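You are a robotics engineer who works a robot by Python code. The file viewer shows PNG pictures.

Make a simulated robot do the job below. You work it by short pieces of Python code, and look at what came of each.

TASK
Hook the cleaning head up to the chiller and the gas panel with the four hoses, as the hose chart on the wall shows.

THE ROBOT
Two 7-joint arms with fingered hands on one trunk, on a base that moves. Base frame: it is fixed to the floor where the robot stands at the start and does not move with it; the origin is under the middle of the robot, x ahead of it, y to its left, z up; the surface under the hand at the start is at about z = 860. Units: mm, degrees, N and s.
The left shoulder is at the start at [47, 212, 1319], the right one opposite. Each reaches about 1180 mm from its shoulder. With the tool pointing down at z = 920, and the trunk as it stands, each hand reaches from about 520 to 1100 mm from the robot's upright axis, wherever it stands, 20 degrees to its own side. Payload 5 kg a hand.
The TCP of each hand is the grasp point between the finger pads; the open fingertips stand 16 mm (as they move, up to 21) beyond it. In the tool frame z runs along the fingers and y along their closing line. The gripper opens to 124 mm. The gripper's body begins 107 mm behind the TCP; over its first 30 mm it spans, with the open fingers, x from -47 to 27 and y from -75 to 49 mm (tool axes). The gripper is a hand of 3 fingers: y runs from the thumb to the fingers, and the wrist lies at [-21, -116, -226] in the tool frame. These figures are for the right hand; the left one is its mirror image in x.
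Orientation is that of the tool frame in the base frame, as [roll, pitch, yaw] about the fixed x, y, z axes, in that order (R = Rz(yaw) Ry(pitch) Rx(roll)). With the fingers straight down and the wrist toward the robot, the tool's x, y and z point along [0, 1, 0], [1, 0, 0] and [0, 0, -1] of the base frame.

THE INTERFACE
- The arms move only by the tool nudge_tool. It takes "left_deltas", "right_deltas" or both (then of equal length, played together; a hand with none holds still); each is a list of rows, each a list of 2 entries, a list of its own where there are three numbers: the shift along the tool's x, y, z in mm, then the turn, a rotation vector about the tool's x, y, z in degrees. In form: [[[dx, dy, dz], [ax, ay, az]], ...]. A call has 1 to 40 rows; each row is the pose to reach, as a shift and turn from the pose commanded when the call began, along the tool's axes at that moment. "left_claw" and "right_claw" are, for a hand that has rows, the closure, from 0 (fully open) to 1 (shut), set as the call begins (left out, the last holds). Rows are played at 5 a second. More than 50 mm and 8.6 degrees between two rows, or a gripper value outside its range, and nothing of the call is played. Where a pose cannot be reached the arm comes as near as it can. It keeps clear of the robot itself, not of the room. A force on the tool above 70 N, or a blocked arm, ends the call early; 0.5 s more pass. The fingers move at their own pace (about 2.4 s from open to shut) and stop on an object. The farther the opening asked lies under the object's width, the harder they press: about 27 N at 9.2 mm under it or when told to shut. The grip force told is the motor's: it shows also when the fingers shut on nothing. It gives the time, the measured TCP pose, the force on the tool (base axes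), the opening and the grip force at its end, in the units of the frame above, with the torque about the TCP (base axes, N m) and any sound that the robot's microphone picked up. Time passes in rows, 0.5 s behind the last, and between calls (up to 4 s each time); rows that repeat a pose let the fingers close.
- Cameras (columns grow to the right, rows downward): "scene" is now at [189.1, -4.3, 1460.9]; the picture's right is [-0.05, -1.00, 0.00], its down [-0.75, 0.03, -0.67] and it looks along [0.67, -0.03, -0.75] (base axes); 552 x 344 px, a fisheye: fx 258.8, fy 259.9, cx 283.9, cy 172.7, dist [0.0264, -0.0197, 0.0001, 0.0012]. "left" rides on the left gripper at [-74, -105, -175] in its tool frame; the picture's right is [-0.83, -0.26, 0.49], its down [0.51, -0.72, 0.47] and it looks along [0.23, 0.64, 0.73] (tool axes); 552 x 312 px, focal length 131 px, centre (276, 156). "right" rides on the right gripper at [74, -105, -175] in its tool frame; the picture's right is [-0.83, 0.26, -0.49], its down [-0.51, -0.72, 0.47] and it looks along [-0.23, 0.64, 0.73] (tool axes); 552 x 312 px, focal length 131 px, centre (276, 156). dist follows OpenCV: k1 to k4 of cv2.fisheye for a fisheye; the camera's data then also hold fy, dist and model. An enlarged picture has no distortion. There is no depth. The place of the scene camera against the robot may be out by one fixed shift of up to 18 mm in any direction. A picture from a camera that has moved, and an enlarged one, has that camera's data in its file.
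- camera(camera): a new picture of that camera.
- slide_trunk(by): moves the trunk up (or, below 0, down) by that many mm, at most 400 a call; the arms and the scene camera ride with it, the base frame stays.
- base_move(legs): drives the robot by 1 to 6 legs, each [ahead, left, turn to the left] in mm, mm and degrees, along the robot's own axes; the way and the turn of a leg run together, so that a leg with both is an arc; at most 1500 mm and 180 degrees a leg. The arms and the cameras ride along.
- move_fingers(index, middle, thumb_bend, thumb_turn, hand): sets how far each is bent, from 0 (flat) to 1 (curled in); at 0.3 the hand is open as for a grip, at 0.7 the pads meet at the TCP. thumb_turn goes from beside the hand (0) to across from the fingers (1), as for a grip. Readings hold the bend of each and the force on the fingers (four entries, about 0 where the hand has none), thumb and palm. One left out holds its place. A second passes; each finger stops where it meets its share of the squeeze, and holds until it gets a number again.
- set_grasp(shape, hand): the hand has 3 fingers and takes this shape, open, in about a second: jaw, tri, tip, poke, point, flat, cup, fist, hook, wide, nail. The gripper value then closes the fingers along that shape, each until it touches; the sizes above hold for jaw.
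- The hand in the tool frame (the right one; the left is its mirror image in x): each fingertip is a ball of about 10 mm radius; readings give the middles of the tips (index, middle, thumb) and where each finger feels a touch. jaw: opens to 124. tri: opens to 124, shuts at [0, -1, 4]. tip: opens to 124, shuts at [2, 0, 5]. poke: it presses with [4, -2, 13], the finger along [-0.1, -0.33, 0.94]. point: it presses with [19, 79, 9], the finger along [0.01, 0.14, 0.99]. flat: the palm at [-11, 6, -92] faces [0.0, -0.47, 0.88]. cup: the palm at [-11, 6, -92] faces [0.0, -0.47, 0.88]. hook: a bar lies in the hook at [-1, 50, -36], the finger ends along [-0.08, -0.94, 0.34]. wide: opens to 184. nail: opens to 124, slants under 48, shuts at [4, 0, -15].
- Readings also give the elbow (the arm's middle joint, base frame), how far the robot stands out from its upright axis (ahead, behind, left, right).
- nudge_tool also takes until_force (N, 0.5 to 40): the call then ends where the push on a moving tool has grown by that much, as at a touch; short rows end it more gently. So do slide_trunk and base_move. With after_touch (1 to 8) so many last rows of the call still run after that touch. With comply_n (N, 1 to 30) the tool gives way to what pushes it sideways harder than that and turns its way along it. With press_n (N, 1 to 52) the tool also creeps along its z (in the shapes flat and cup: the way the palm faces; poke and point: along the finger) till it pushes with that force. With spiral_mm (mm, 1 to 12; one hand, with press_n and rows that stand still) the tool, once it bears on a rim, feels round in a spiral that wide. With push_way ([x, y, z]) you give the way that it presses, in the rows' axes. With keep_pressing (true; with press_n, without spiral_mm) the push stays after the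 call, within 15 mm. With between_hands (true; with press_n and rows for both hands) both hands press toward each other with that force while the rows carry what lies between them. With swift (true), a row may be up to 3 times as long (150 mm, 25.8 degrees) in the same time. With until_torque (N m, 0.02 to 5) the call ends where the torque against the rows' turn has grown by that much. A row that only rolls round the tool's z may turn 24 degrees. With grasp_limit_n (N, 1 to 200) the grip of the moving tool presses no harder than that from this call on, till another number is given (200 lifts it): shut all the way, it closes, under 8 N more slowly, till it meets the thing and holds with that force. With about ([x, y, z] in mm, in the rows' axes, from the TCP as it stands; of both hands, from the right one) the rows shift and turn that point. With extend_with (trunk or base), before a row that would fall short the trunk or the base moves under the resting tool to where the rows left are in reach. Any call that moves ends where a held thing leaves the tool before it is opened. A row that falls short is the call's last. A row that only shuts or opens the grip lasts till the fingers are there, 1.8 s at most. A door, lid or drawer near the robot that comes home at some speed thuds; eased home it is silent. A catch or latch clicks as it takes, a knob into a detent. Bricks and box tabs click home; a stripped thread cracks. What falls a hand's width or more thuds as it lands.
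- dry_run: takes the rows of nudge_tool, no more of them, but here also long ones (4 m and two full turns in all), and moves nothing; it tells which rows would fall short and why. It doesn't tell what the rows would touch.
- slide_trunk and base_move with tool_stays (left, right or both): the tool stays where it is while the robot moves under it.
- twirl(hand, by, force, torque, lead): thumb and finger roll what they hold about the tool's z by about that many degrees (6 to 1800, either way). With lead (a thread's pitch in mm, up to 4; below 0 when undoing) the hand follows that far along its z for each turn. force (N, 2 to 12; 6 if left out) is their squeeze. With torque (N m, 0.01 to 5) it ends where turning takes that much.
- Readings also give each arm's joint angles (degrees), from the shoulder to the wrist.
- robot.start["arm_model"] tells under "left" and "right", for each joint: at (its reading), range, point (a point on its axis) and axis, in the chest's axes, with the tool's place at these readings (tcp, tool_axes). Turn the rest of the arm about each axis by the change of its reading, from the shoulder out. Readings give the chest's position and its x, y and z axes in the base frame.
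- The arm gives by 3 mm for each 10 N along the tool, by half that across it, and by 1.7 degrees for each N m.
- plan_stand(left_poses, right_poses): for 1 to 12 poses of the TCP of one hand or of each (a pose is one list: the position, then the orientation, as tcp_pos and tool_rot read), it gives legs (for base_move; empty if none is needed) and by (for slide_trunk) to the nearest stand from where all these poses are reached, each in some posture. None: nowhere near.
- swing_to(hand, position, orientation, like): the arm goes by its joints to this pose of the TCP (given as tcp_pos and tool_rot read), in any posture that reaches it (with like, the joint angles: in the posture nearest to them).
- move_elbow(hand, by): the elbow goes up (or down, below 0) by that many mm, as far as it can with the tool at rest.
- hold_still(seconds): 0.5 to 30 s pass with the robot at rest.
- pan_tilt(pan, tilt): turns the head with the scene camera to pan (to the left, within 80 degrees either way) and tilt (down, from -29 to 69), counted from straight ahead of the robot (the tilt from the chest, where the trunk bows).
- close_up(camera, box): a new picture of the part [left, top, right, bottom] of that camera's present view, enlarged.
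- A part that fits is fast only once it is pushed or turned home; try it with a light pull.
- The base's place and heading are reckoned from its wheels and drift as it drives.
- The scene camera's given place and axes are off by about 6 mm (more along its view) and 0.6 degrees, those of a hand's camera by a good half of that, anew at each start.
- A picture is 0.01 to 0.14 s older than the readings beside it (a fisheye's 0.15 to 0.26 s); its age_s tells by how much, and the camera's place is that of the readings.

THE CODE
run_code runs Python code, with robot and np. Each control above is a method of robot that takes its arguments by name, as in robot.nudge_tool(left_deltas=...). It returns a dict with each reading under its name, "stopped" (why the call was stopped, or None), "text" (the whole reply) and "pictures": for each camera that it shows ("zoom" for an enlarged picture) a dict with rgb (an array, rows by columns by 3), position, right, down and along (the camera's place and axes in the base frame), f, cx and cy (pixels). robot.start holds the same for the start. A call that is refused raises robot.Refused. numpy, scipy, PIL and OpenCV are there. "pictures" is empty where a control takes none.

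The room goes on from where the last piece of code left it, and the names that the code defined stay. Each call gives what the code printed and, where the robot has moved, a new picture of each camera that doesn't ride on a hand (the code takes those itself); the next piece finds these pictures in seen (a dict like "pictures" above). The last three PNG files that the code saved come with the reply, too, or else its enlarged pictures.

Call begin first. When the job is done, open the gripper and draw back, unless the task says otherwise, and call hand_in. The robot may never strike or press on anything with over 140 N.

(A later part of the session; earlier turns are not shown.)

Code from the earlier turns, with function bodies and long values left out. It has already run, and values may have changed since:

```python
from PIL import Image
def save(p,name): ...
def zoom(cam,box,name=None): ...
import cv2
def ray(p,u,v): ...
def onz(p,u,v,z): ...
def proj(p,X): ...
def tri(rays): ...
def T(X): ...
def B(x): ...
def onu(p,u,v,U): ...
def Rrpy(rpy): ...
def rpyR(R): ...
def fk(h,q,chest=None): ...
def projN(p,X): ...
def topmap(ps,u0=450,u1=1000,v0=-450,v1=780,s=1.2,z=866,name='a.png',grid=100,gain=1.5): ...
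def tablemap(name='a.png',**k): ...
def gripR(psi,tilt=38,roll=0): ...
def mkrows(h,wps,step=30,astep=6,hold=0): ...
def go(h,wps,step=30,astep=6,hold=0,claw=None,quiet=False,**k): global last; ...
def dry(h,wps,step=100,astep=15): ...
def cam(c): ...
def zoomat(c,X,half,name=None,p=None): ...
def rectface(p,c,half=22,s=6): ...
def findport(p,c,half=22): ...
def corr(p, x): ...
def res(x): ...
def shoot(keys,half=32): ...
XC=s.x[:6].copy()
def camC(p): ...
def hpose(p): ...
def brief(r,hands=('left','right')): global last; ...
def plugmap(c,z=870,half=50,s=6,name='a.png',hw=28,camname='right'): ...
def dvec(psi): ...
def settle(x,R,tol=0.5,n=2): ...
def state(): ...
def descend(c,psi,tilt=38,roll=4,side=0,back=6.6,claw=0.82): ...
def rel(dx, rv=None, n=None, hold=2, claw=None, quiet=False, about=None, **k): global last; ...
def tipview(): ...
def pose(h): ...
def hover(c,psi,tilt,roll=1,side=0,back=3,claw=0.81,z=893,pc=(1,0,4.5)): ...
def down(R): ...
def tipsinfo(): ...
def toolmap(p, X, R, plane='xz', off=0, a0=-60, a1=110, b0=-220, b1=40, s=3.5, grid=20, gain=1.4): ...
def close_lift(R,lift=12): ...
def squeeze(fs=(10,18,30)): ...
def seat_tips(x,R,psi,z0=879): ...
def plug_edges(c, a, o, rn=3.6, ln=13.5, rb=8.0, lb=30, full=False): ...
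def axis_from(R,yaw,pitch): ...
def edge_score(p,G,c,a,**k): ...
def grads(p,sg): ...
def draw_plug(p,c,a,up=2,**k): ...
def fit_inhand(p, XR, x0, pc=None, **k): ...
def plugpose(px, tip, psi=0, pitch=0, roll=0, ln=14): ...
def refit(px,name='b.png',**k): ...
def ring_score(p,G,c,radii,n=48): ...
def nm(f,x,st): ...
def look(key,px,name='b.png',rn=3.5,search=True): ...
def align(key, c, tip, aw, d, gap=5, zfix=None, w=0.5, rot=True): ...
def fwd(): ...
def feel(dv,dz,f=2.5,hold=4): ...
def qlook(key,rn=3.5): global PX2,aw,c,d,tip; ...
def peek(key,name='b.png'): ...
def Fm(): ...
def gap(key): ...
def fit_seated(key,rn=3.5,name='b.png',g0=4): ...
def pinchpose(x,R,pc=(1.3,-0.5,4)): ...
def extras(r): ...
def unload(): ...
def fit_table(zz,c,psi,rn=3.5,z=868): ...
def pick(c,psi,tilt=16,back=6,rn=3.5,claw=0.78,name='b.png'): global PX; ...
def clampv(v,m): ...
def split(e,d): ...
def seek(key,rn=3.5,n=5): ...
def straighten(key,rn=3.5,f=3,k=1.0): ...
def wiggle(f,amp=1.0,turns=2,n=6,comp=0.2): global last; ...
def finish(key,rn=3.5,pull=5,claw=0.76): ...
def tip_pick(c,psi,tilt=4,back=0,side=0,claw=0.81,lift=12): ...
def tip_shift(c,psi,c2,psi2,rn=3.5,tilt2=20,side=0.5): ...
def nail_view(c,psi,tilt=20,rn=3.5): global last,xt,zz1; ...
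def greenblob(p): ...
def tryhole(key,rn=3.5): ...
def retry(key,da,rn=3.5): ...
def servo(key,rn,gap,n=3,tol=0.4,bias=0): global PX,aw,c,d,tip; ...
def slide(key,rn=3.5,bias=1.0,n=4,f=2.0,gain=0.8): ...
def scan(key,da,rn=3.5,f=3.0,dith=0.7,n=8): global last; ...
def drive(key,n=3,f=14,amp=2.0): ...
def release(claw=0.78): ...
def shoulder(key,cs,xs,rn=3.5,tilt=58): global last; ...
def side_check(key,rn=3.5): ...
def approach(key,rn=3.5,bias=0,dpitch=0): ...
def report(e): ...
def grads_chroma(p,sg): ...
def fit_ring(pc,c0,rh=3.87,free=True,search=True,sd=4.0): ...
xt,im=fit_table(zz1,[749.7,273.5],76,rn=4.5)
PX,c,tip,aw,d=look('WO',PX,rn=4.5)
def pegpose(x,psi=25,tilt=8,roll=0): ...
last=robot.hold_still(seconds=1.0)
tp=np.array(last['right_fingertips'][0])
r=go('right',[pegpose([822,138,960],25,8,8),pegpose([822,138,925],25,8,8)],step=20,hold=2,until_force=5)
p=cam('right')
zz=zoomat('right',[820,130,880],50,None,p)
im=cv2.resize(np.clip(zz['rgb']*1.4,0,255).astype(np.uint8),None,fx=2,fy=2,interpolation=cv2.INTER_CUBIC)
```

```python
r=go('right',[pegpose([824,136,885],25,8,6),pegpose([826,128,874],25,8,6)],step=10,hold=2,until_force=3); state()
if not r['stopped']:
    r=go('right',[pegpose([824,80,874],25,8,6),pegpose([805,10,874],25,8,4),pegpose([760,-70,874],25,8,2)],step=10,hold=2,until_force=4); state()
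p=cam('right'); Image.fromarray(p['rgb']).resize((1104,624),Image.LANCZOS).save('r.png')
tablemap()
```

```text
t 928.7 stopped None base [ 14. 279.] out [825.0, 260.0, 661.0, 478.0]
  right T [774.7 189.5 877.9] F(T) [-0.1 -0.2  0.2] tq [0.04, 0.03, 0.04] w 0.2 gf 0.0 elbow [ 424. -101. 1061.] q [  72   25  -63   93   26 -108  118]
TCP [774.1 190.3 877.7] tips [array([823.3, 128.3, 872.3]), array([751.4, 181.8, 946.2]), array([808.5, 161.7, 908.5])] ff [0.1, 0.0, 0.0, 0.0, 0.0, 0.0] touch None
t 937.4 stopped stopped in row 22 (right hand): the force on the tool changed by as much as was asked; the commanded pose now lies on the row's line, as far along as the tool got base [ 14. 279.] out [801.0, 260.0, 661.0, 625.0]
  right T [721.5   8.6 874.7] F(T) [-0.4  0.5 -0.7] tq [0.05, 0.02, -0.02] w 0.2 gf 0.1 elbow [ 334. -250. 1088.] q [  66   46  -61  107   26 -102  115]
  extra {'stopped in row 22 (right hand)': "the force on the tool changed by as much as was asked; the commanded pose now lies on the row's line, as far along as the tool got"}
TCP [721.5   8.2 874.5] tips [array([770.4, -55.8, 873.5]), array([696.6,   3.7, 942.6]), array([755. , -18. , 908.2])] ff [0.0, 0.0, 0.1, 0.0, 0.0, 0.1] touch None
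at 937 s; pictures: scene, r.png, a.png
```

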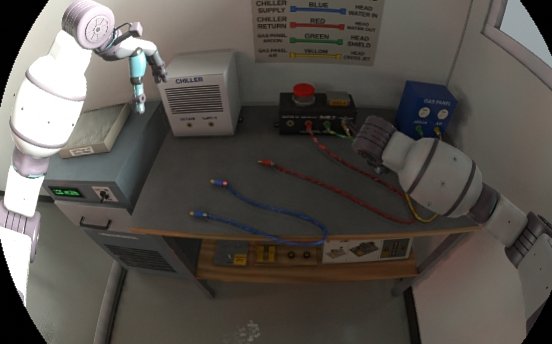

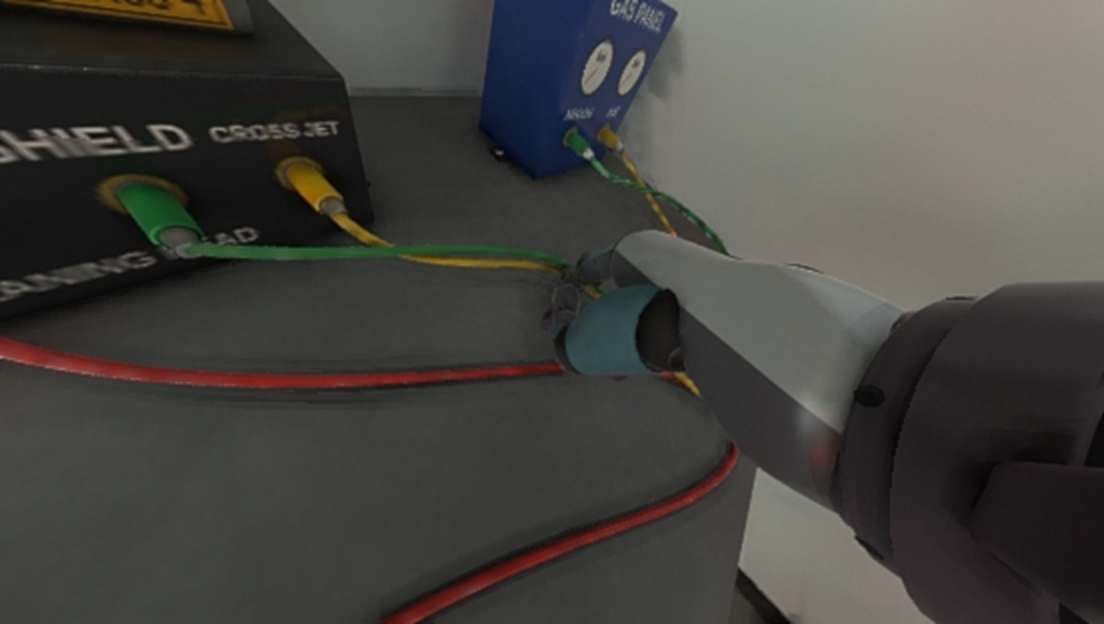

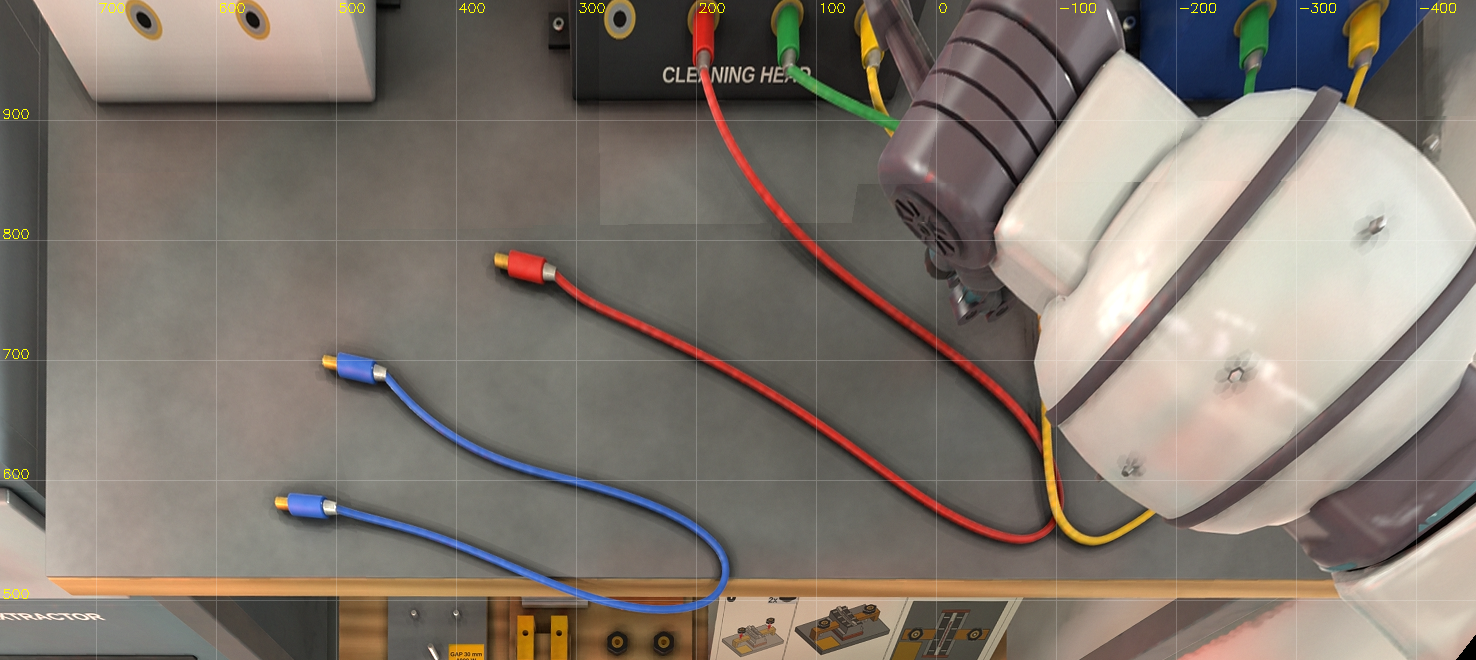

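```python
r=go('right',[pegpose([735,-100,874],12,8,2)],step=8,astep=3,hold=2,until_force=4); state()
r=go('right',[pegpose([735,-82,878],12,8,2),pegpose([730,-76,960],12,8,2)],step=12,hold=0,until_force=4)
r=go('right',[pegpose([700,200,1010],40,15,0)],hold=2)
tablemap()
```

```text
t 938.8 stopped stopped in row 3 (right hand): the force on the tool changed by as much as was asked; the commanded pose now lies on the row's line, as far along as the tool got base [ 14. 279.] out [801.0, 260.0, 661.0, 626.0]
  right T [715.7   0.2 875.1] F(T) [0.3 2.5 0.4] tq [0.03, 0.02, 0.13] w 0.2 gf 0.0 elbow [ 331. -249. 1085.] q [  65   46  -60  107   26 -104  118]
  extra {'stopped in row 3 (right hand)': "the force on the tool changed by as much as was asked; the commanded pose now lies on the row's line, as far along as the tool got"}
TCP [716.3   0.5 875. ] tips [array([761.5, -65.9, 874.8]), array([691. ,  -2.3, 943.1]), array([747.9, -28. , 908.7])] ff [0.0, 0.1, 0.0, 0.1, 0.0, 0.1] touch None
t 943.4 stopped None base [ 14. 279.] out [801.0, 260.0, 661.0, 637.0]
  right T [697.5  -6.8 959.1] F(T) [ 1.2  2.  -1.1] tq [0.07, 0.03, 0.19] w 0.2 gf 0.0 elbow [ 360. -266. 1149.] q [  76   48  -66  111   38 -115  130]
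t 946.0 stopped None base [ 14. 279.] out [801.0, 260.0, 661.0, 514.0]
  right T [ 635.5  246.4 1007.5] F(T) [-0.1 -0.1  0.5] tq [-0.01, 0.02, -0.01] w 0.2 gf 0.1 elbow [ 474. -159. 1234.] q [  97   33  -91  123   43 -109  140]
at 946 s; pictures: scene, a.png
```

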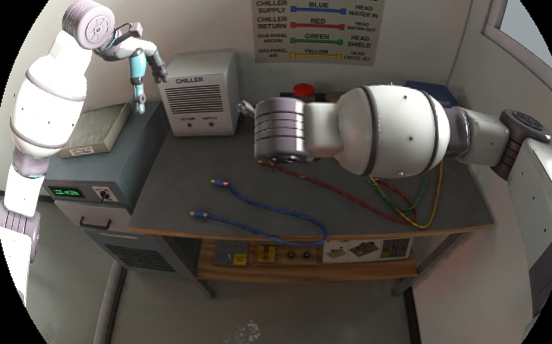

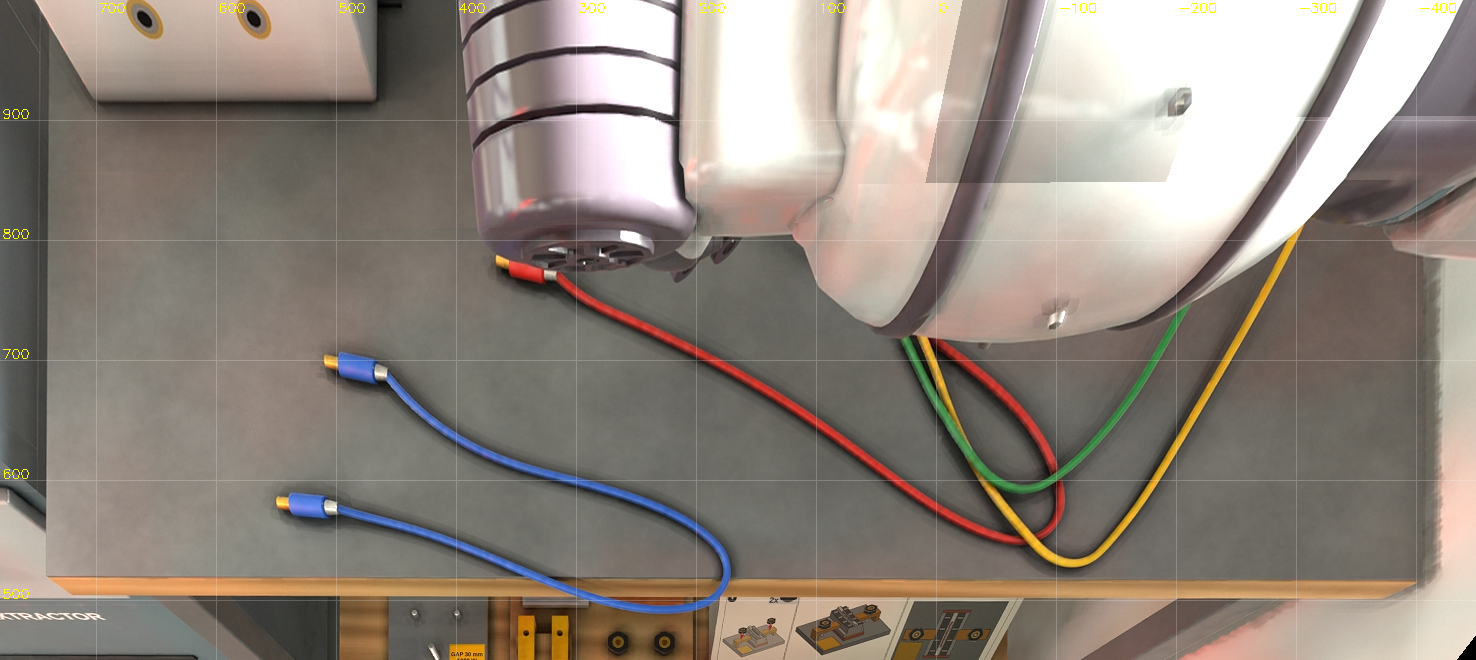

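```python
last=robot.set_grasp(shape='nail',hand='right')
go('right',[(np.array([740,60,990.]),gripR(45,27))],hold=2,claw=0.78)
last=robot.move_elbow(hand='right',by=-150); brief(last,('right',))
p=cam('right'); Image.fromarray(p['rgb']).resize((1104,624),Image.LANCZOS).save('r.png')
zz=zoomat('scene',[640,-50,866],40); Image.fromarray(cv2.resize(np.clip(zz['rgb']*2.0,0,255).astype(np.uint8),None,fx=2,fy=2,interpolation=cv2.INTER_CUBIC)).save('b.png')
tablemap()
```

```text
t 949.8 stopped None base [ 14. 280.] out [801.0, 260.0, 662.0, 674.0]
  right T [742.   63.2 988.1] F(T) [ 0.5 -0.3  0.2] tq [-0.03, 0.01, 0.01] w 27.8 gf 0.1 elbow [ 342. -315. 1248.] q [ 94  58 -91 118  32 -75 126]
t 951.9 stopped None base [ 14. 279.] out [801.0, 260.0, 661.0, 660.0]
  right T [741.9  63.1 988.3] F(T) [-1.1  0.  -0.8] tq [0.01, 0.04, 0.03] w 27.8 gf 0.0 elbow [ 301. -285. 1106.] q [ 63  51 -52 118  25 -84 107]
at 952 s; pictures: scene, r.png, b.png, a.png
```

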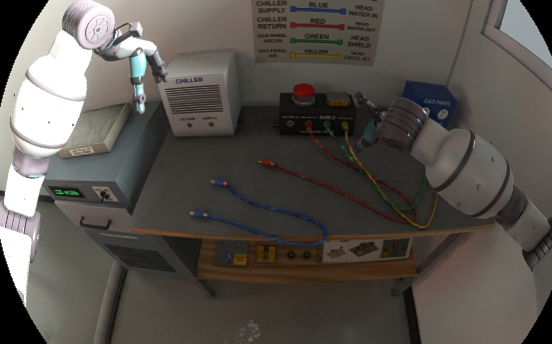

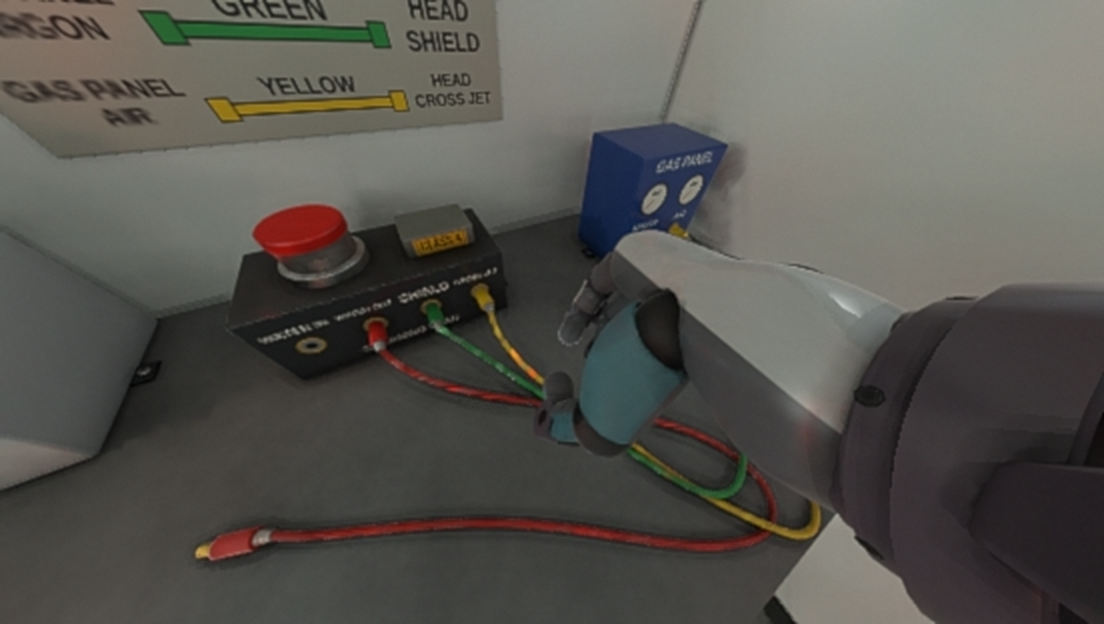

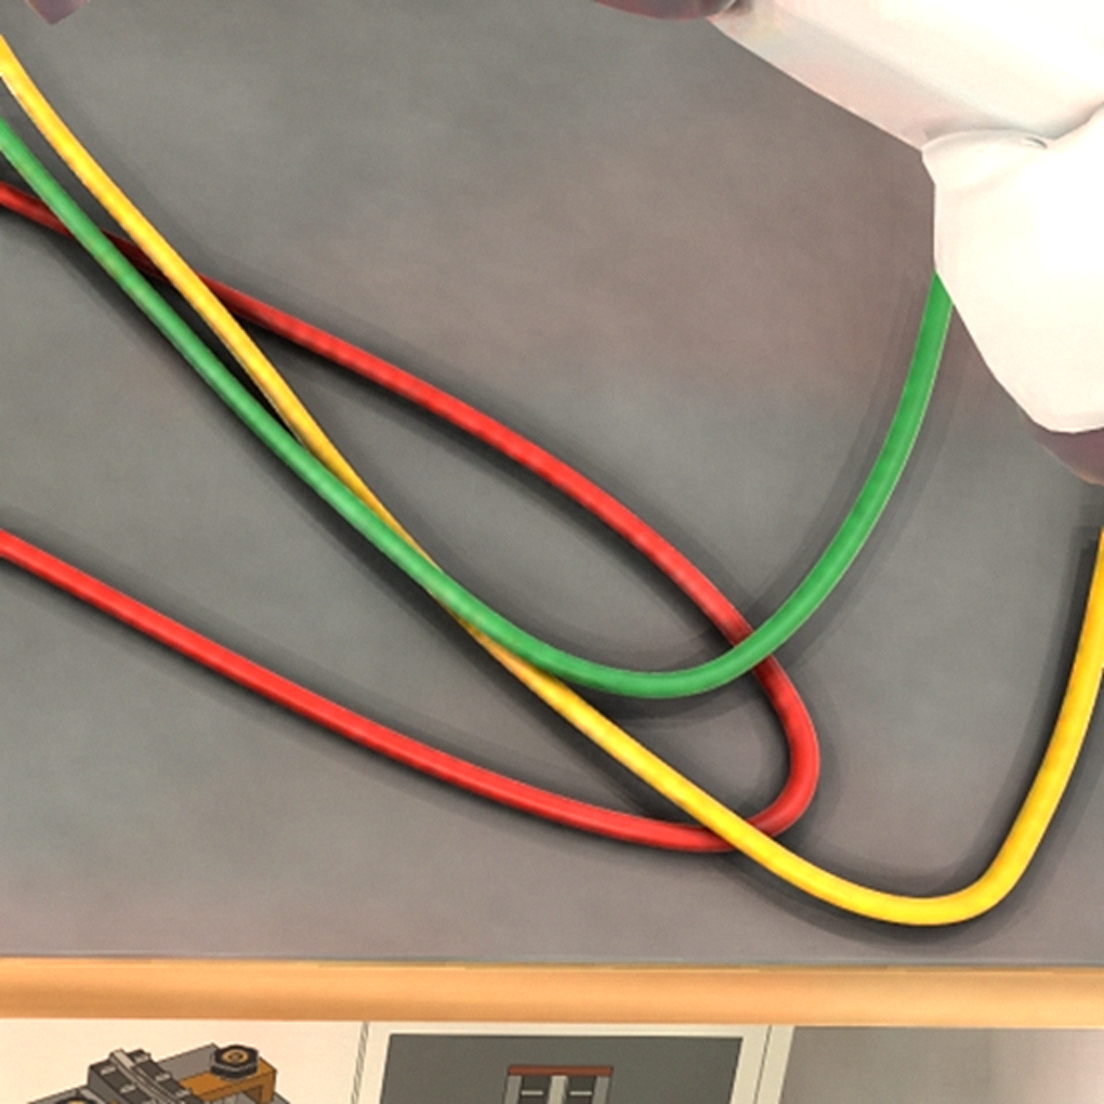

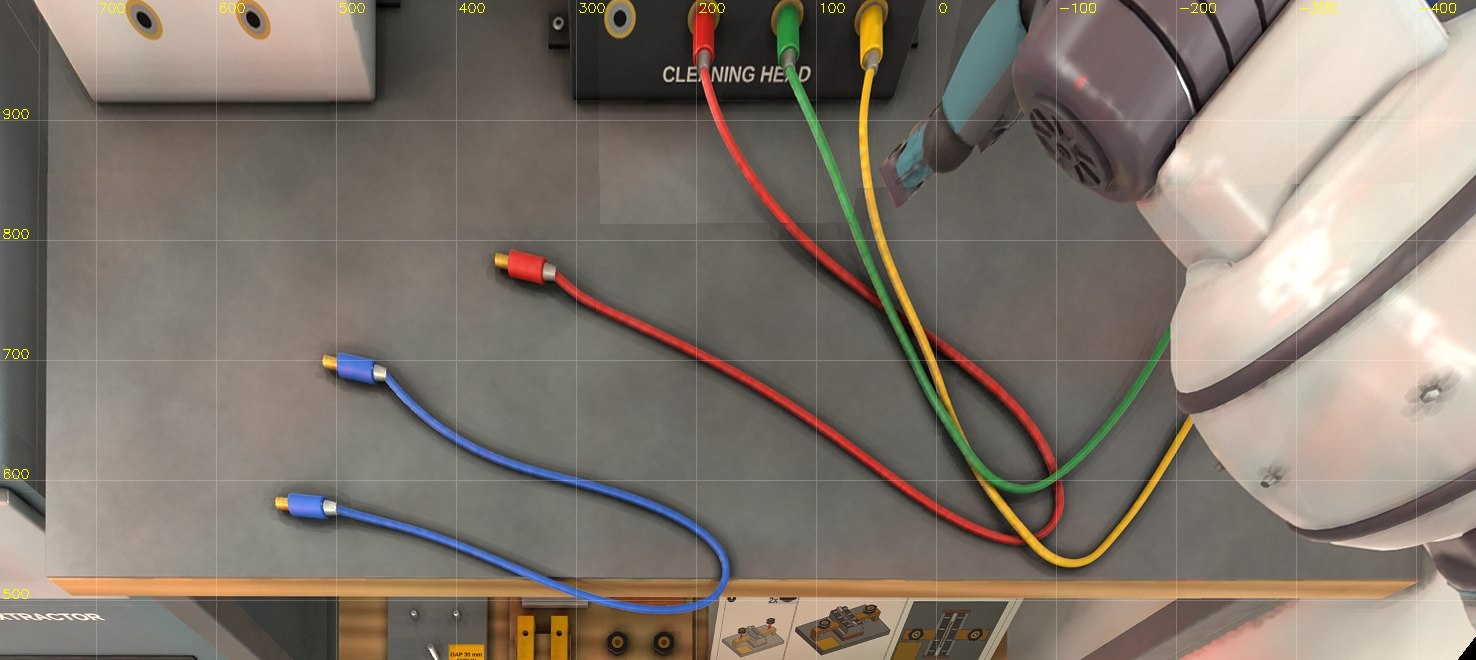

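```python
r=robot.base_move(legs=[[0,370,0]]); last=r; brief(r,('right',))
go('right',[(np.array([765,300,960.]),gripR(73,27))],hold=0)
last=robot.move_elbow(hand='right',by=-70); brief(last,('right',))
nail_view(np.array([778,339.]),76,tilt=27,rn=4.5); print(xt)
```

```text
t 955.6 stopped None base [ 12. 654.] out [801.0, 260.0, 662.0, 659.0]
  right T [738.3 437.4 988.4] F(T) [ 0.4  0.1 -0.5] tq [-0.02, 0.0, -0.06] w 27.8 gf 0.0 elbow [ 302.   90. 1106.] q [ 63  51 -52 118  25 -84 107]
t 957.1 stopped None base [ 11. 654.] out [826.0, 260.0, 661.0, 729.0]
  right T [766.2 297.5 961.6] F(T) [ 0.1  0.4 -0.4] tq [-0.01, 0.01, -0.01] w 27.8 gf 0.0 elbow [ 224.   18. 1176.] q [ 62  66 -52 103  56 -46  64]
t 958.4 stopped None base [ 12. 654.] out [826.0, 260.0, 661.0, 707.0]
  right T [766.1 297.7 961.5] F(T) [0.6 0.1 0.1] tq [0.05, -0.02, 0.0] w 27.8 gf 0.0 elbow [ 215.   42. 1106.] q [ 48  59 -31 103  53 -55  56]
t 960.7 stopped None base [ 12. 654.] out [828.0, 260.0, 661.0, 694.0]
  right T [767.3 300.5 898.9] F(T) [0.2 0.1 0.1] tq [0.01, -0.01, 0.02] w 27.8 gf 0.1 elbow [ 209.   59. 1081.] q [ 45  56 -32  99  50 -50  55]
on table [775.7 341.4  73.6] 4.73
[775.68 341.39  73.63]
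at 961 s; pictures: scene, a.png
```

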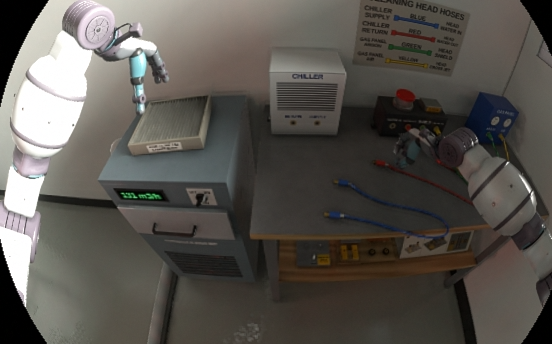

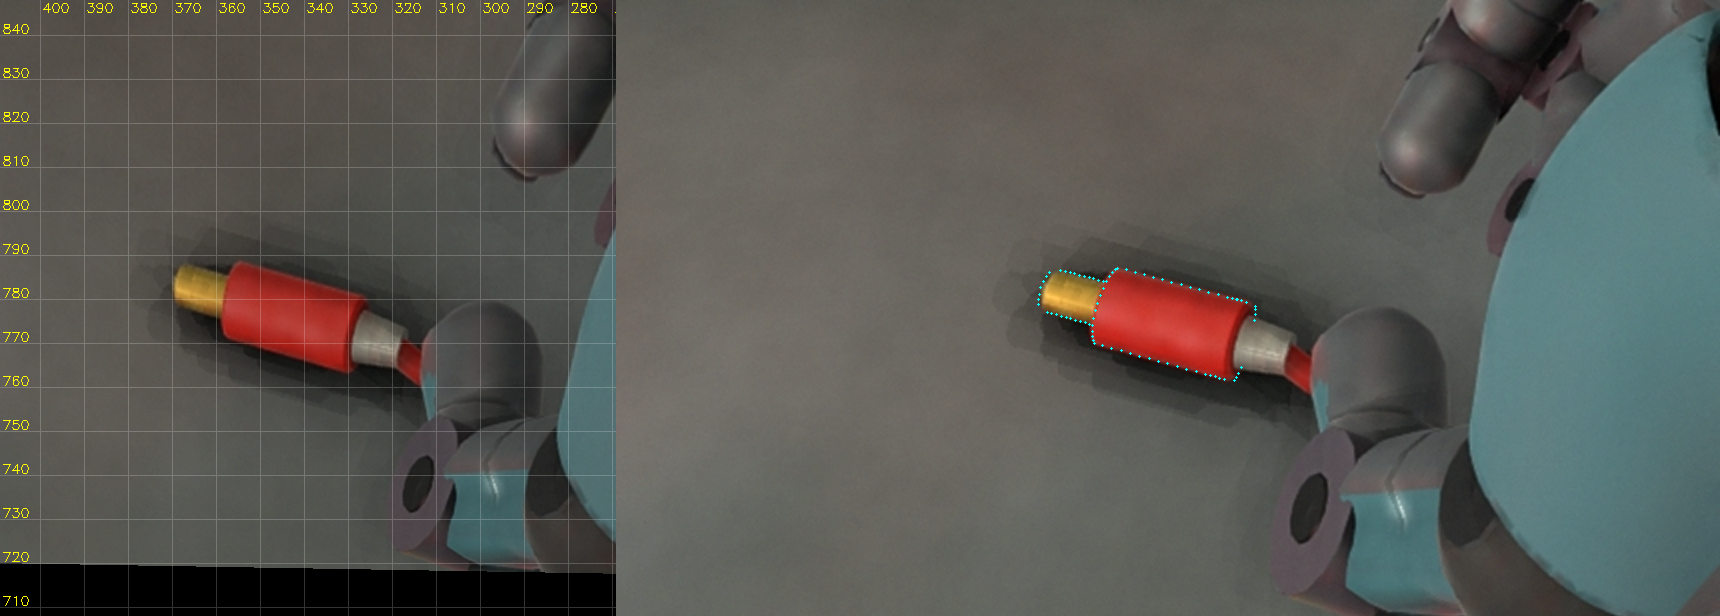

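```python
pick(xt[:2],xt[2],tilt=27,back=6,rn=4.5)
brief(last,('right',))
if last.get('right_touch') and last['right_gripper_force']>8:
    wps=[plugpose(PX,[800,410,882],70),plugpose(PX,[825,470,884],64)]
    r=go('right',wps,step=12,astep=4,hold=2,until_force=4); tipsinfo()
    tablemap()
```

```text
at [773.8 338.  873.8] err [-1.3 -1.  -1.2]
  seat [775.8 338.7 855.1] [1.3, 0.5, 0.0, 0.1, 2.2, 0.1] [[-1.8, 15.1, -6.3], [-13.6, 2.3, -27.3], [-1.4, -16.6, -6.0]]
   tips [  5.6  13.3 -14. ] [  3.2 -19.3 -16.1] dist 32.8 w 10.5 ff [4.1, 0.0, 0.0, 0.1, 4.6, 0.1] touch [[3.9, 6.8, -13.9], None, [2.4, -10.0, -13.0]]
12 11.8   tips [  5.6  12.5 -15.3] [  2.8 -18.2 -17. ] dist 30.9 w 9.4 ff [10.6, 0.0, 0.0, 0.0, 12.8, 0.1] touch [[5.0, 4.3, -15.1], None, [2.6, -10.3, -14.0]]
30 26.8   tips [  6.9  11.  -15.1] [  2.3 -18.3 -16.9] dist 29.7 w 7.4 ff [24.6, 0.0, 0.1, 0.0, 27.7, 0.0] touch [[4.8, 5.0, -13.7], None, [1.9, -9.9, -12.1]]
12.3   tips [  7.   12.5 -12.1] [  3.9 -16.9 -15.6] dist 29.8 w 5.9 ff [11.9, 0.0, 0.0, 0.0, 11.1, 0.1] touch [[5.8, 5.1, -13.0], None, [2.8, -9.7, -14.2]]
in hand [20.  -2.9 -0.3 -4.7 32.7] 3.72
t 971.3 stopped None base [ 12. 654.] out [826.0, 260.0, 661.0, 667.0]
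  right T [775.4 338.4 868. ] F(T) [-0.3 -0.3 -0.2] tq [-0.02, 0.0, -0.01] w 5.9 gf 12.3 elbow [ 223.   86. 1049.] q [ 44  51 -33  99  42 -52  61]
  extra {'right_touch': [[5.8, 5.1, -13.0], None, [2.8, -9.7, -14.2]]}
t 976.2 stopped None base [ 12. 654.] out [857.0, 260.0, 661.0, 584.0]
  right T [813.7 444.2 873. ] F(T) [-0.  -0.8 -0.2] tq [0.01, 0.0, 0.02] w 6.9 gf 11.7 elbow [259. 168. 983.] q [ 45  38 -32 100  23 -60  78]
  extra {'right_touch': [[5.1, 4.6, -13.4], None, [3.1, -10.2, -13.5]]}
   tips [  5.5  11.7 -14.1] [  3.9 -16.9 -15.6] dist 28.7 w 6.9 ff [12.5, 0.1, 0.0, 0.0, 11.8, 0.0] touch [[5.1, 4.6, -13.4], None, [3.1, -10.2, -13.5]]
at 976 s; pictures: scene, b.png, a.png
```

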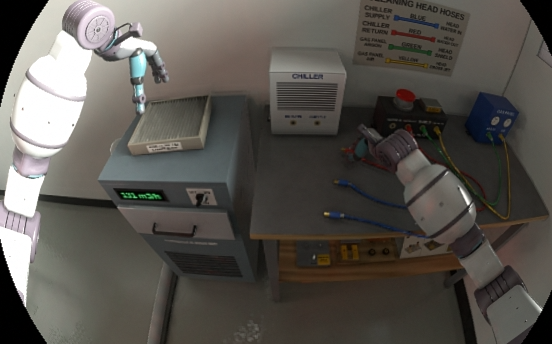

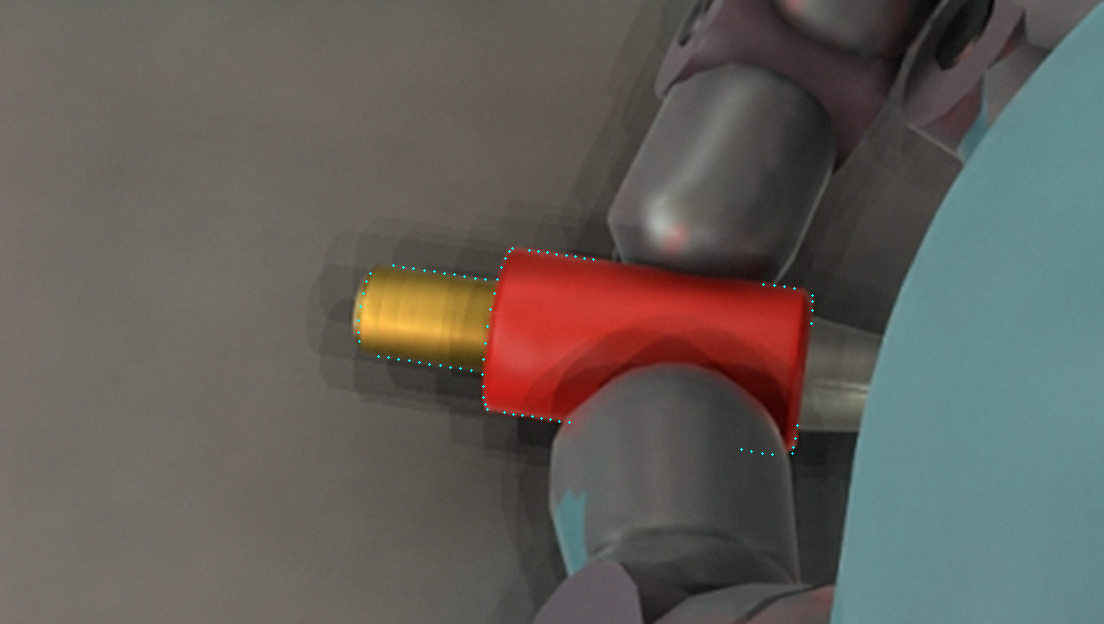

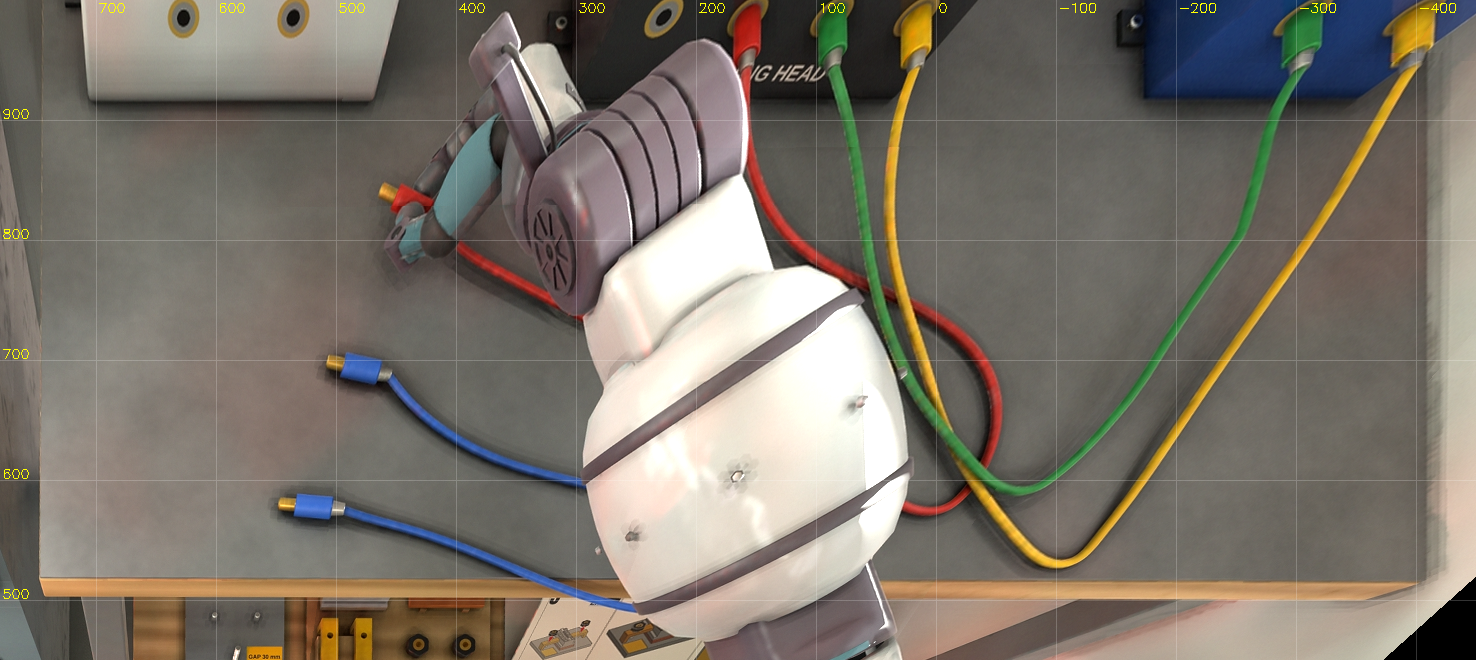

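```python
r=go('right',[plugpose(PX,[832,480,892],52)],step=12,astep=4,hold=0,until_force=4)
r=robot.base_move(legs=[[0,140,0]],until_force=4); last=r; brief(r,('right',)); tipsinfo()
if not r['stopped']:
    r=robot.base_move(legs=[[0,115,0]],tool_stays='right'); last=r; brief(r,('right','left')); tipsinfo()
PX=refit(PX,ln=14,rn=4.5)
tablemap()
```

```text
t 977.3 stopped None base [ 12. 654.] out [856.0, 260.0, 661.0, 551.0]
  right T [817.2 452.2 881.5] F(T) [-0.4 -1.8  0. ] tq [0.0, 0.03, 0.02] w 5.5 gf 15.6 elbow [267. 199. 965.] q [ 45  33 -31 102  11 -69  89]
  extra {'right_touch': [[9.2, 5.1, -11.9], None, [6.1, -10.4, -9.7]]}
t 980.9 stopped None base [  9. 793.] out [850.0, 260.0, 662.0, 550.0]
  right T [815.  594.1 882. ] F(T) [-0.  -0.5 -0.5] tq [0.02, 0.01, 0.0] w 6.9 gf 12.4 elbow [269. 340. 963.] q [ 45  33 -31 102  11 -69  89]
  extra {'right_touch': [[4.3, 5.5, -12.9], None, [5.0, -10.0, -14.3]]}
   tips [  5.8  11.9 -13.3] [  3.7 -17.2 -16.4] dist 29.3 w 6.9 ff [11.2, 0.1, 0.1, 0.1, 11.3, 0.1] touch [[4.3, 5.5, -12.9], None, [5.0, -10.0, -14.3]]
t 983.9 stopped None base [  6. 907.] out [851.0, 260.0, 662.0, 612.0]
  right T [817.  591.4 882.4] F(T) [-0.4  0.1 -0.5] tq [0.01, -0.01, 0.04] w 6.8 gf 11.9 elbow [235. 388. 993.] q [ 42  42 -26 100  20 -62  84]
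  left T [ 709.4 1234.2 1179.8] F(T) [-0.7 -0.1 -0.1] tq [-0.02, 0.04, 0.01] w 123.3 gf 0.0 elbow [ 318. 1471. 1138.] q [  69   49  -24  114   51 -100   34]
  extra {'right_touch': [[4.1, 5.2, -13.3], None, [3.8, -10.1, -13.0]]}
   tips [  5.8  11.9 -13.3] [  3.7 -17.2 -16.4] dist 29.3 w 6.8 ff [11.4, 0.1, 0.0, 0.0, 11.5, 0.0] touch [[4.1, 5.2, -13.3], None, [3.8, -10.1, -13.0]]
in hand [18.2 -2.3  1.7 -5.2 33.6] 3.79
at 984 s; pictures: scene, b.png, a.png
```

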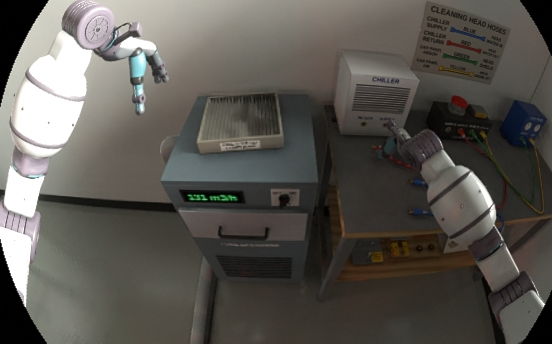

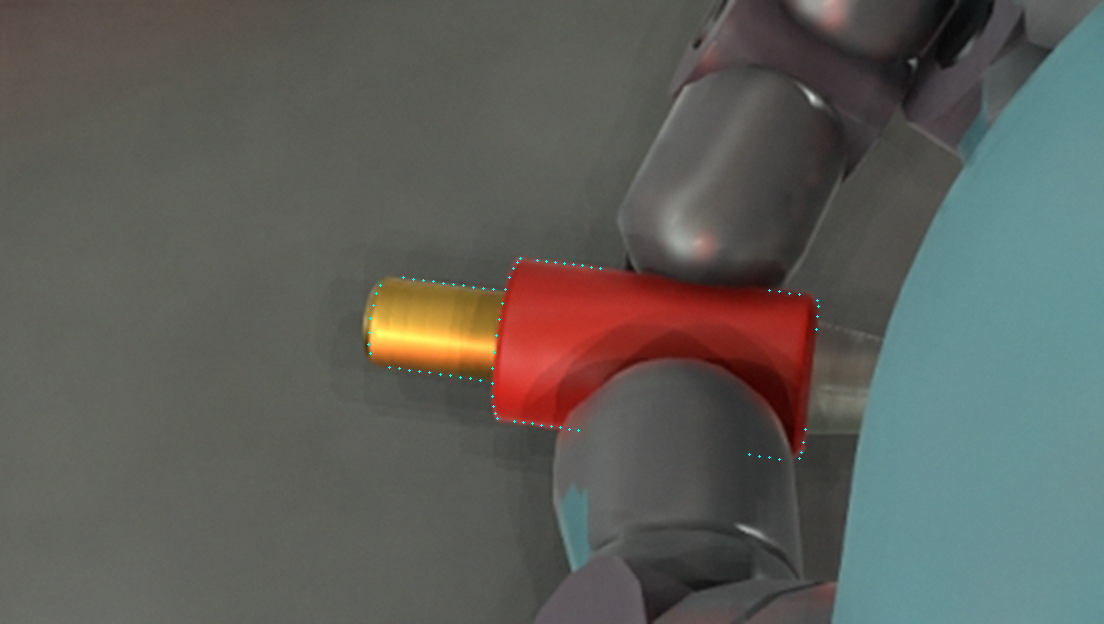

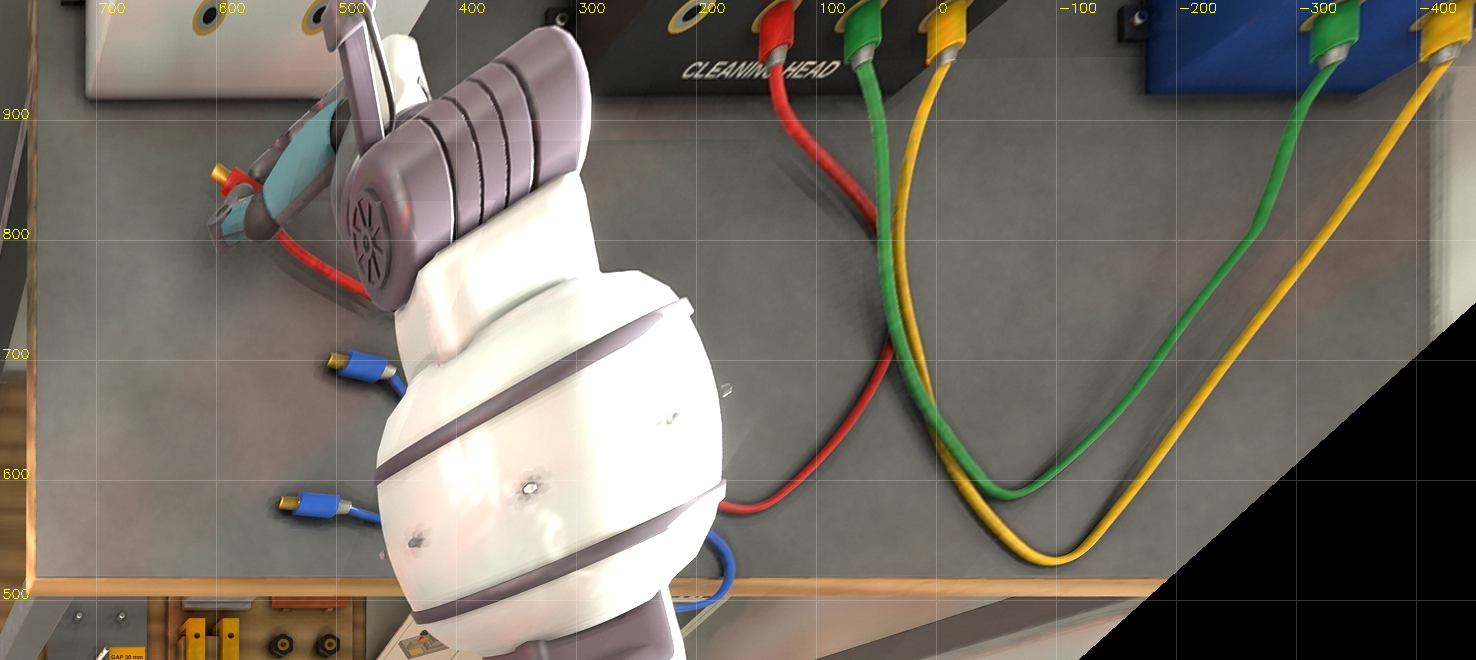

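```python
wps=[plugpose(PX,[855,628,905],28),plugpose(PX,[875,627,916],6),plugpose(PX,[891,626,916],0)]
dry('right',wps)
r=go('right',wps,step=12,astep=4,hold=3,until_force=6); tipsinfo()
PX,c,tip,aw,d=look('RET',PX,rn=4.5)
print('cam',T(cam('right')['position']).round())
```

```text
every row is in reach
right fingertips at the last pose, as now bent (base frame): [[1014.0, 284.0, 923.0], [977.0, 317.0, 960.0], [1023.0, 312.0, 923.0]]
t 988.0 stopped None base [  6. 907.] out [864.0, 260.0, 661.0, 425.0]
  right T [860.3 624.9 908.9] F(T) [ 0.3 -0.3 -0.6] tq [0.05, -0.01, 0.02] w 6.9 gf 12.5 elbow [342. 569. 954.] q [  53   17  -27   88  -19 -100  119]
  extra {'right_touch': [[1.5, 5.2, -8.9], None, [4.0, -8.9, -12.1]]}
   tips [  5.8  11.9 -13.3] [  4.2 -15.9 -17.6] dist 28.2 w 6.9 ff [12.9, 0.1, 0.0, 0.0, 10.6, 0.0] touch [[1.5, 5.2, -8.9], None, [4.0, -8.9, -12.1]]
in hand [17.2 -2.8  3.4 -5.1 28.5] 4.92 | port [925.4 630.1 915.3] tip [892.8 624.8 915.7] port-tip [32.6  5.4 -0.3] psi,pitch [-0.   5.2] view [ 0.39 -0.45 -0.8 ]
cam [ 835.  731. 1094.]
at 992 s; pictures: scene, b.png
```

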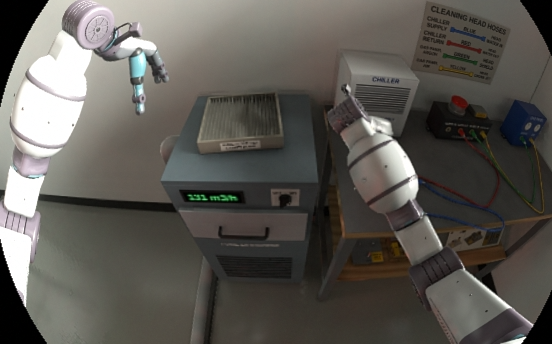

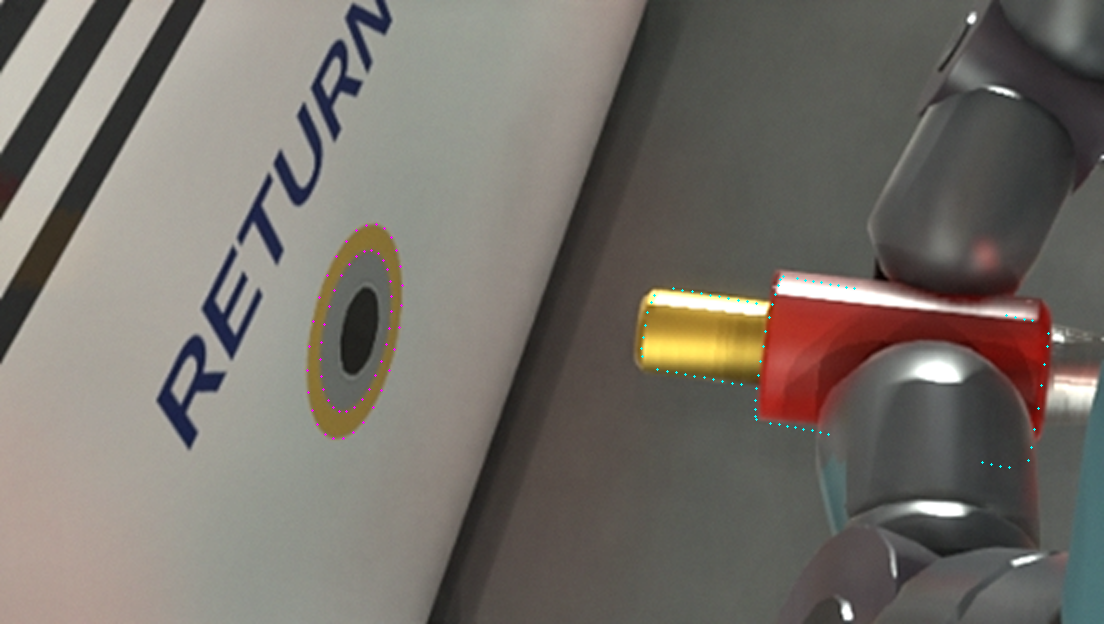

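```python
last=robot.hold_still(seconds=0.6); tipsinfo()
p=cam('right'); XR=hpose(p)
zz=corr(zoomat('right',T(XR[0]+XR[1]@np.array([13,-2,-8])),20,None,p),XC)
Image.fromarray(cv2.resize(zz['rgb'],None,fx=2,fy=2,interpolation=cv2.INTER_CUBIC)).save('b.png')
Image.fromarray(p['rgb']).resize((1104,624),Image.LANCZOS).save('r.png')
```

```text
tips [  5.8  11.9 -13.3] [  1.4 -16.9 -15.6] dist 29.2 w 7.0 ff [11.9, 0.1, 0.0, 0.0, 11.7, 0.0] touch [[-0.4, 4.1, -6.1], None, [2.0, -10.5, -11.1]]
at 998 s; pictures: scene, b.png, r.png
```

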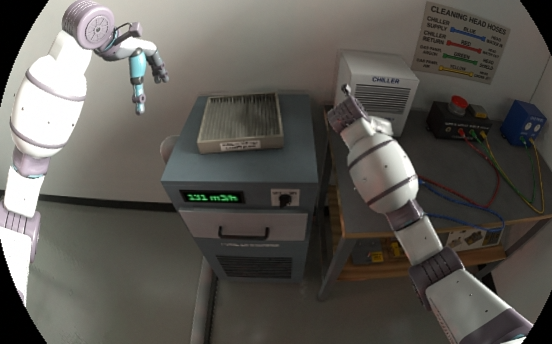

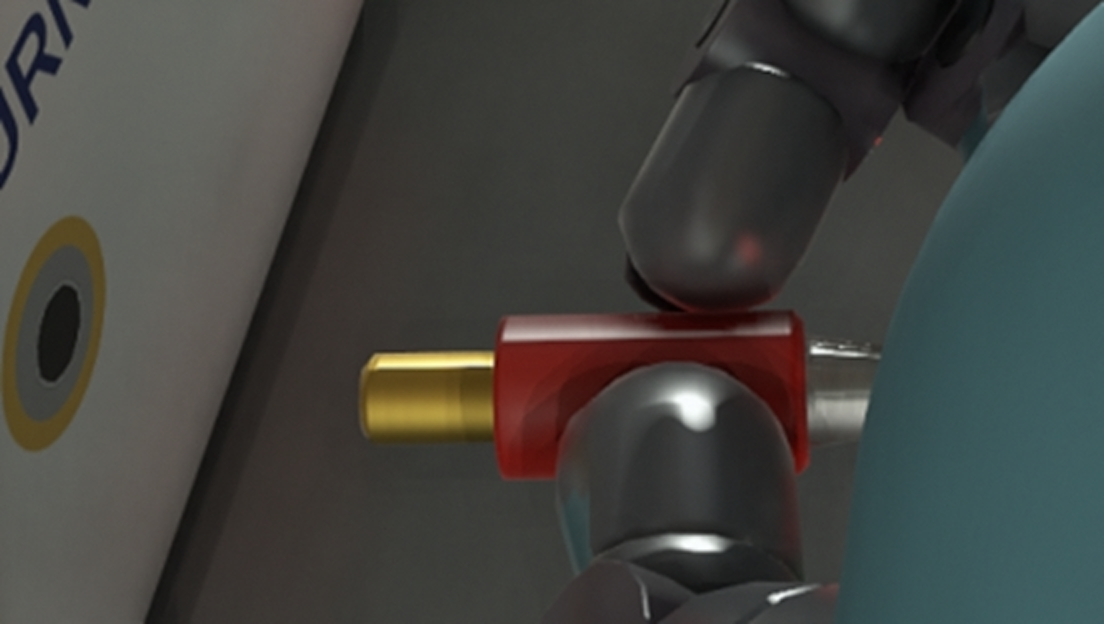

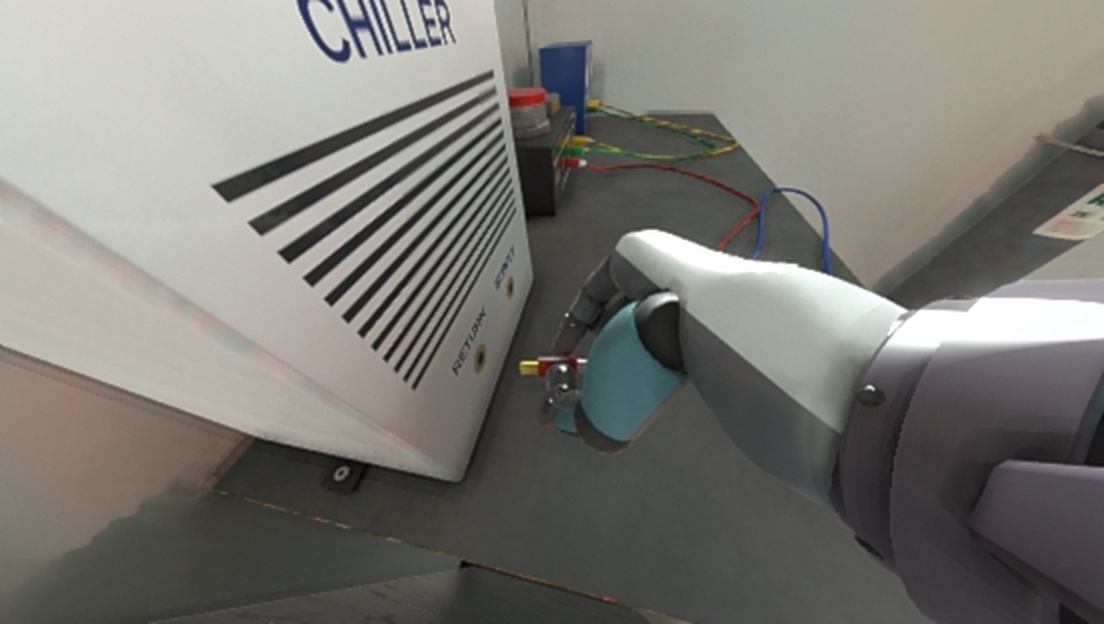

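```python
r=rel([-25,0,-45],n=3,hold=2); tipsinfo()
p=cam('right'); Image.fromarray(p['rgb']).resize((1104,624),Image.LANCZOS).save('r.png')
rel([0,0,-4],n=1,hold=7,claw=0.76,quiet=True)
rel([0,0,20],n=3,hold=0,quiet=True); r=rel([-25,0,25],hold=2)
m,zz=plugmap([830,620],z=868,half=90,s=4,hw=45)
```

```text
t 1003.8 stopped None base [  6. 907.] out [839.0, 260.0, 661.0, 433.0]
  right T [836.2 623.6 864.6] F(T) [ 0.2 -0.3 -0.5] tq [-0.02, 0.0, 0.02] w 7.6 gf 12.8 elbow [313. 560. 935.] q [ 49  18 -28  89 -19 -99 122]
  extra {'right_touch': [[-0.1, 4.4, -6.2], None, [3.4, -10.7, -10.8]]}
   tips [  5.8  11.9 -13.3] [  4.2 -17.3 -16. ] dist 29.4 w 7.6 ff [11.5, 0.0, 0.1, 0.0, 11.1, 0.0] touch [[-0.1, 4.4, -6.2], None, [3.4, -10.7, -10.8]]
t 1007.8 stopped None base [  6. 907.] out [812.0, 260.0, 661.0, 445.0]
  right T [809.7 622.3 904.8] F(T) [-0.5 -0.   0.3] tq [0.02, 0.0, 0.01] w 30.1 gf 0.0 elbow [311. 552. 933.] q [  48   20  -27   96  -19 -104  120]
at 1008 s; pictures: scene, r.png, a.png
```

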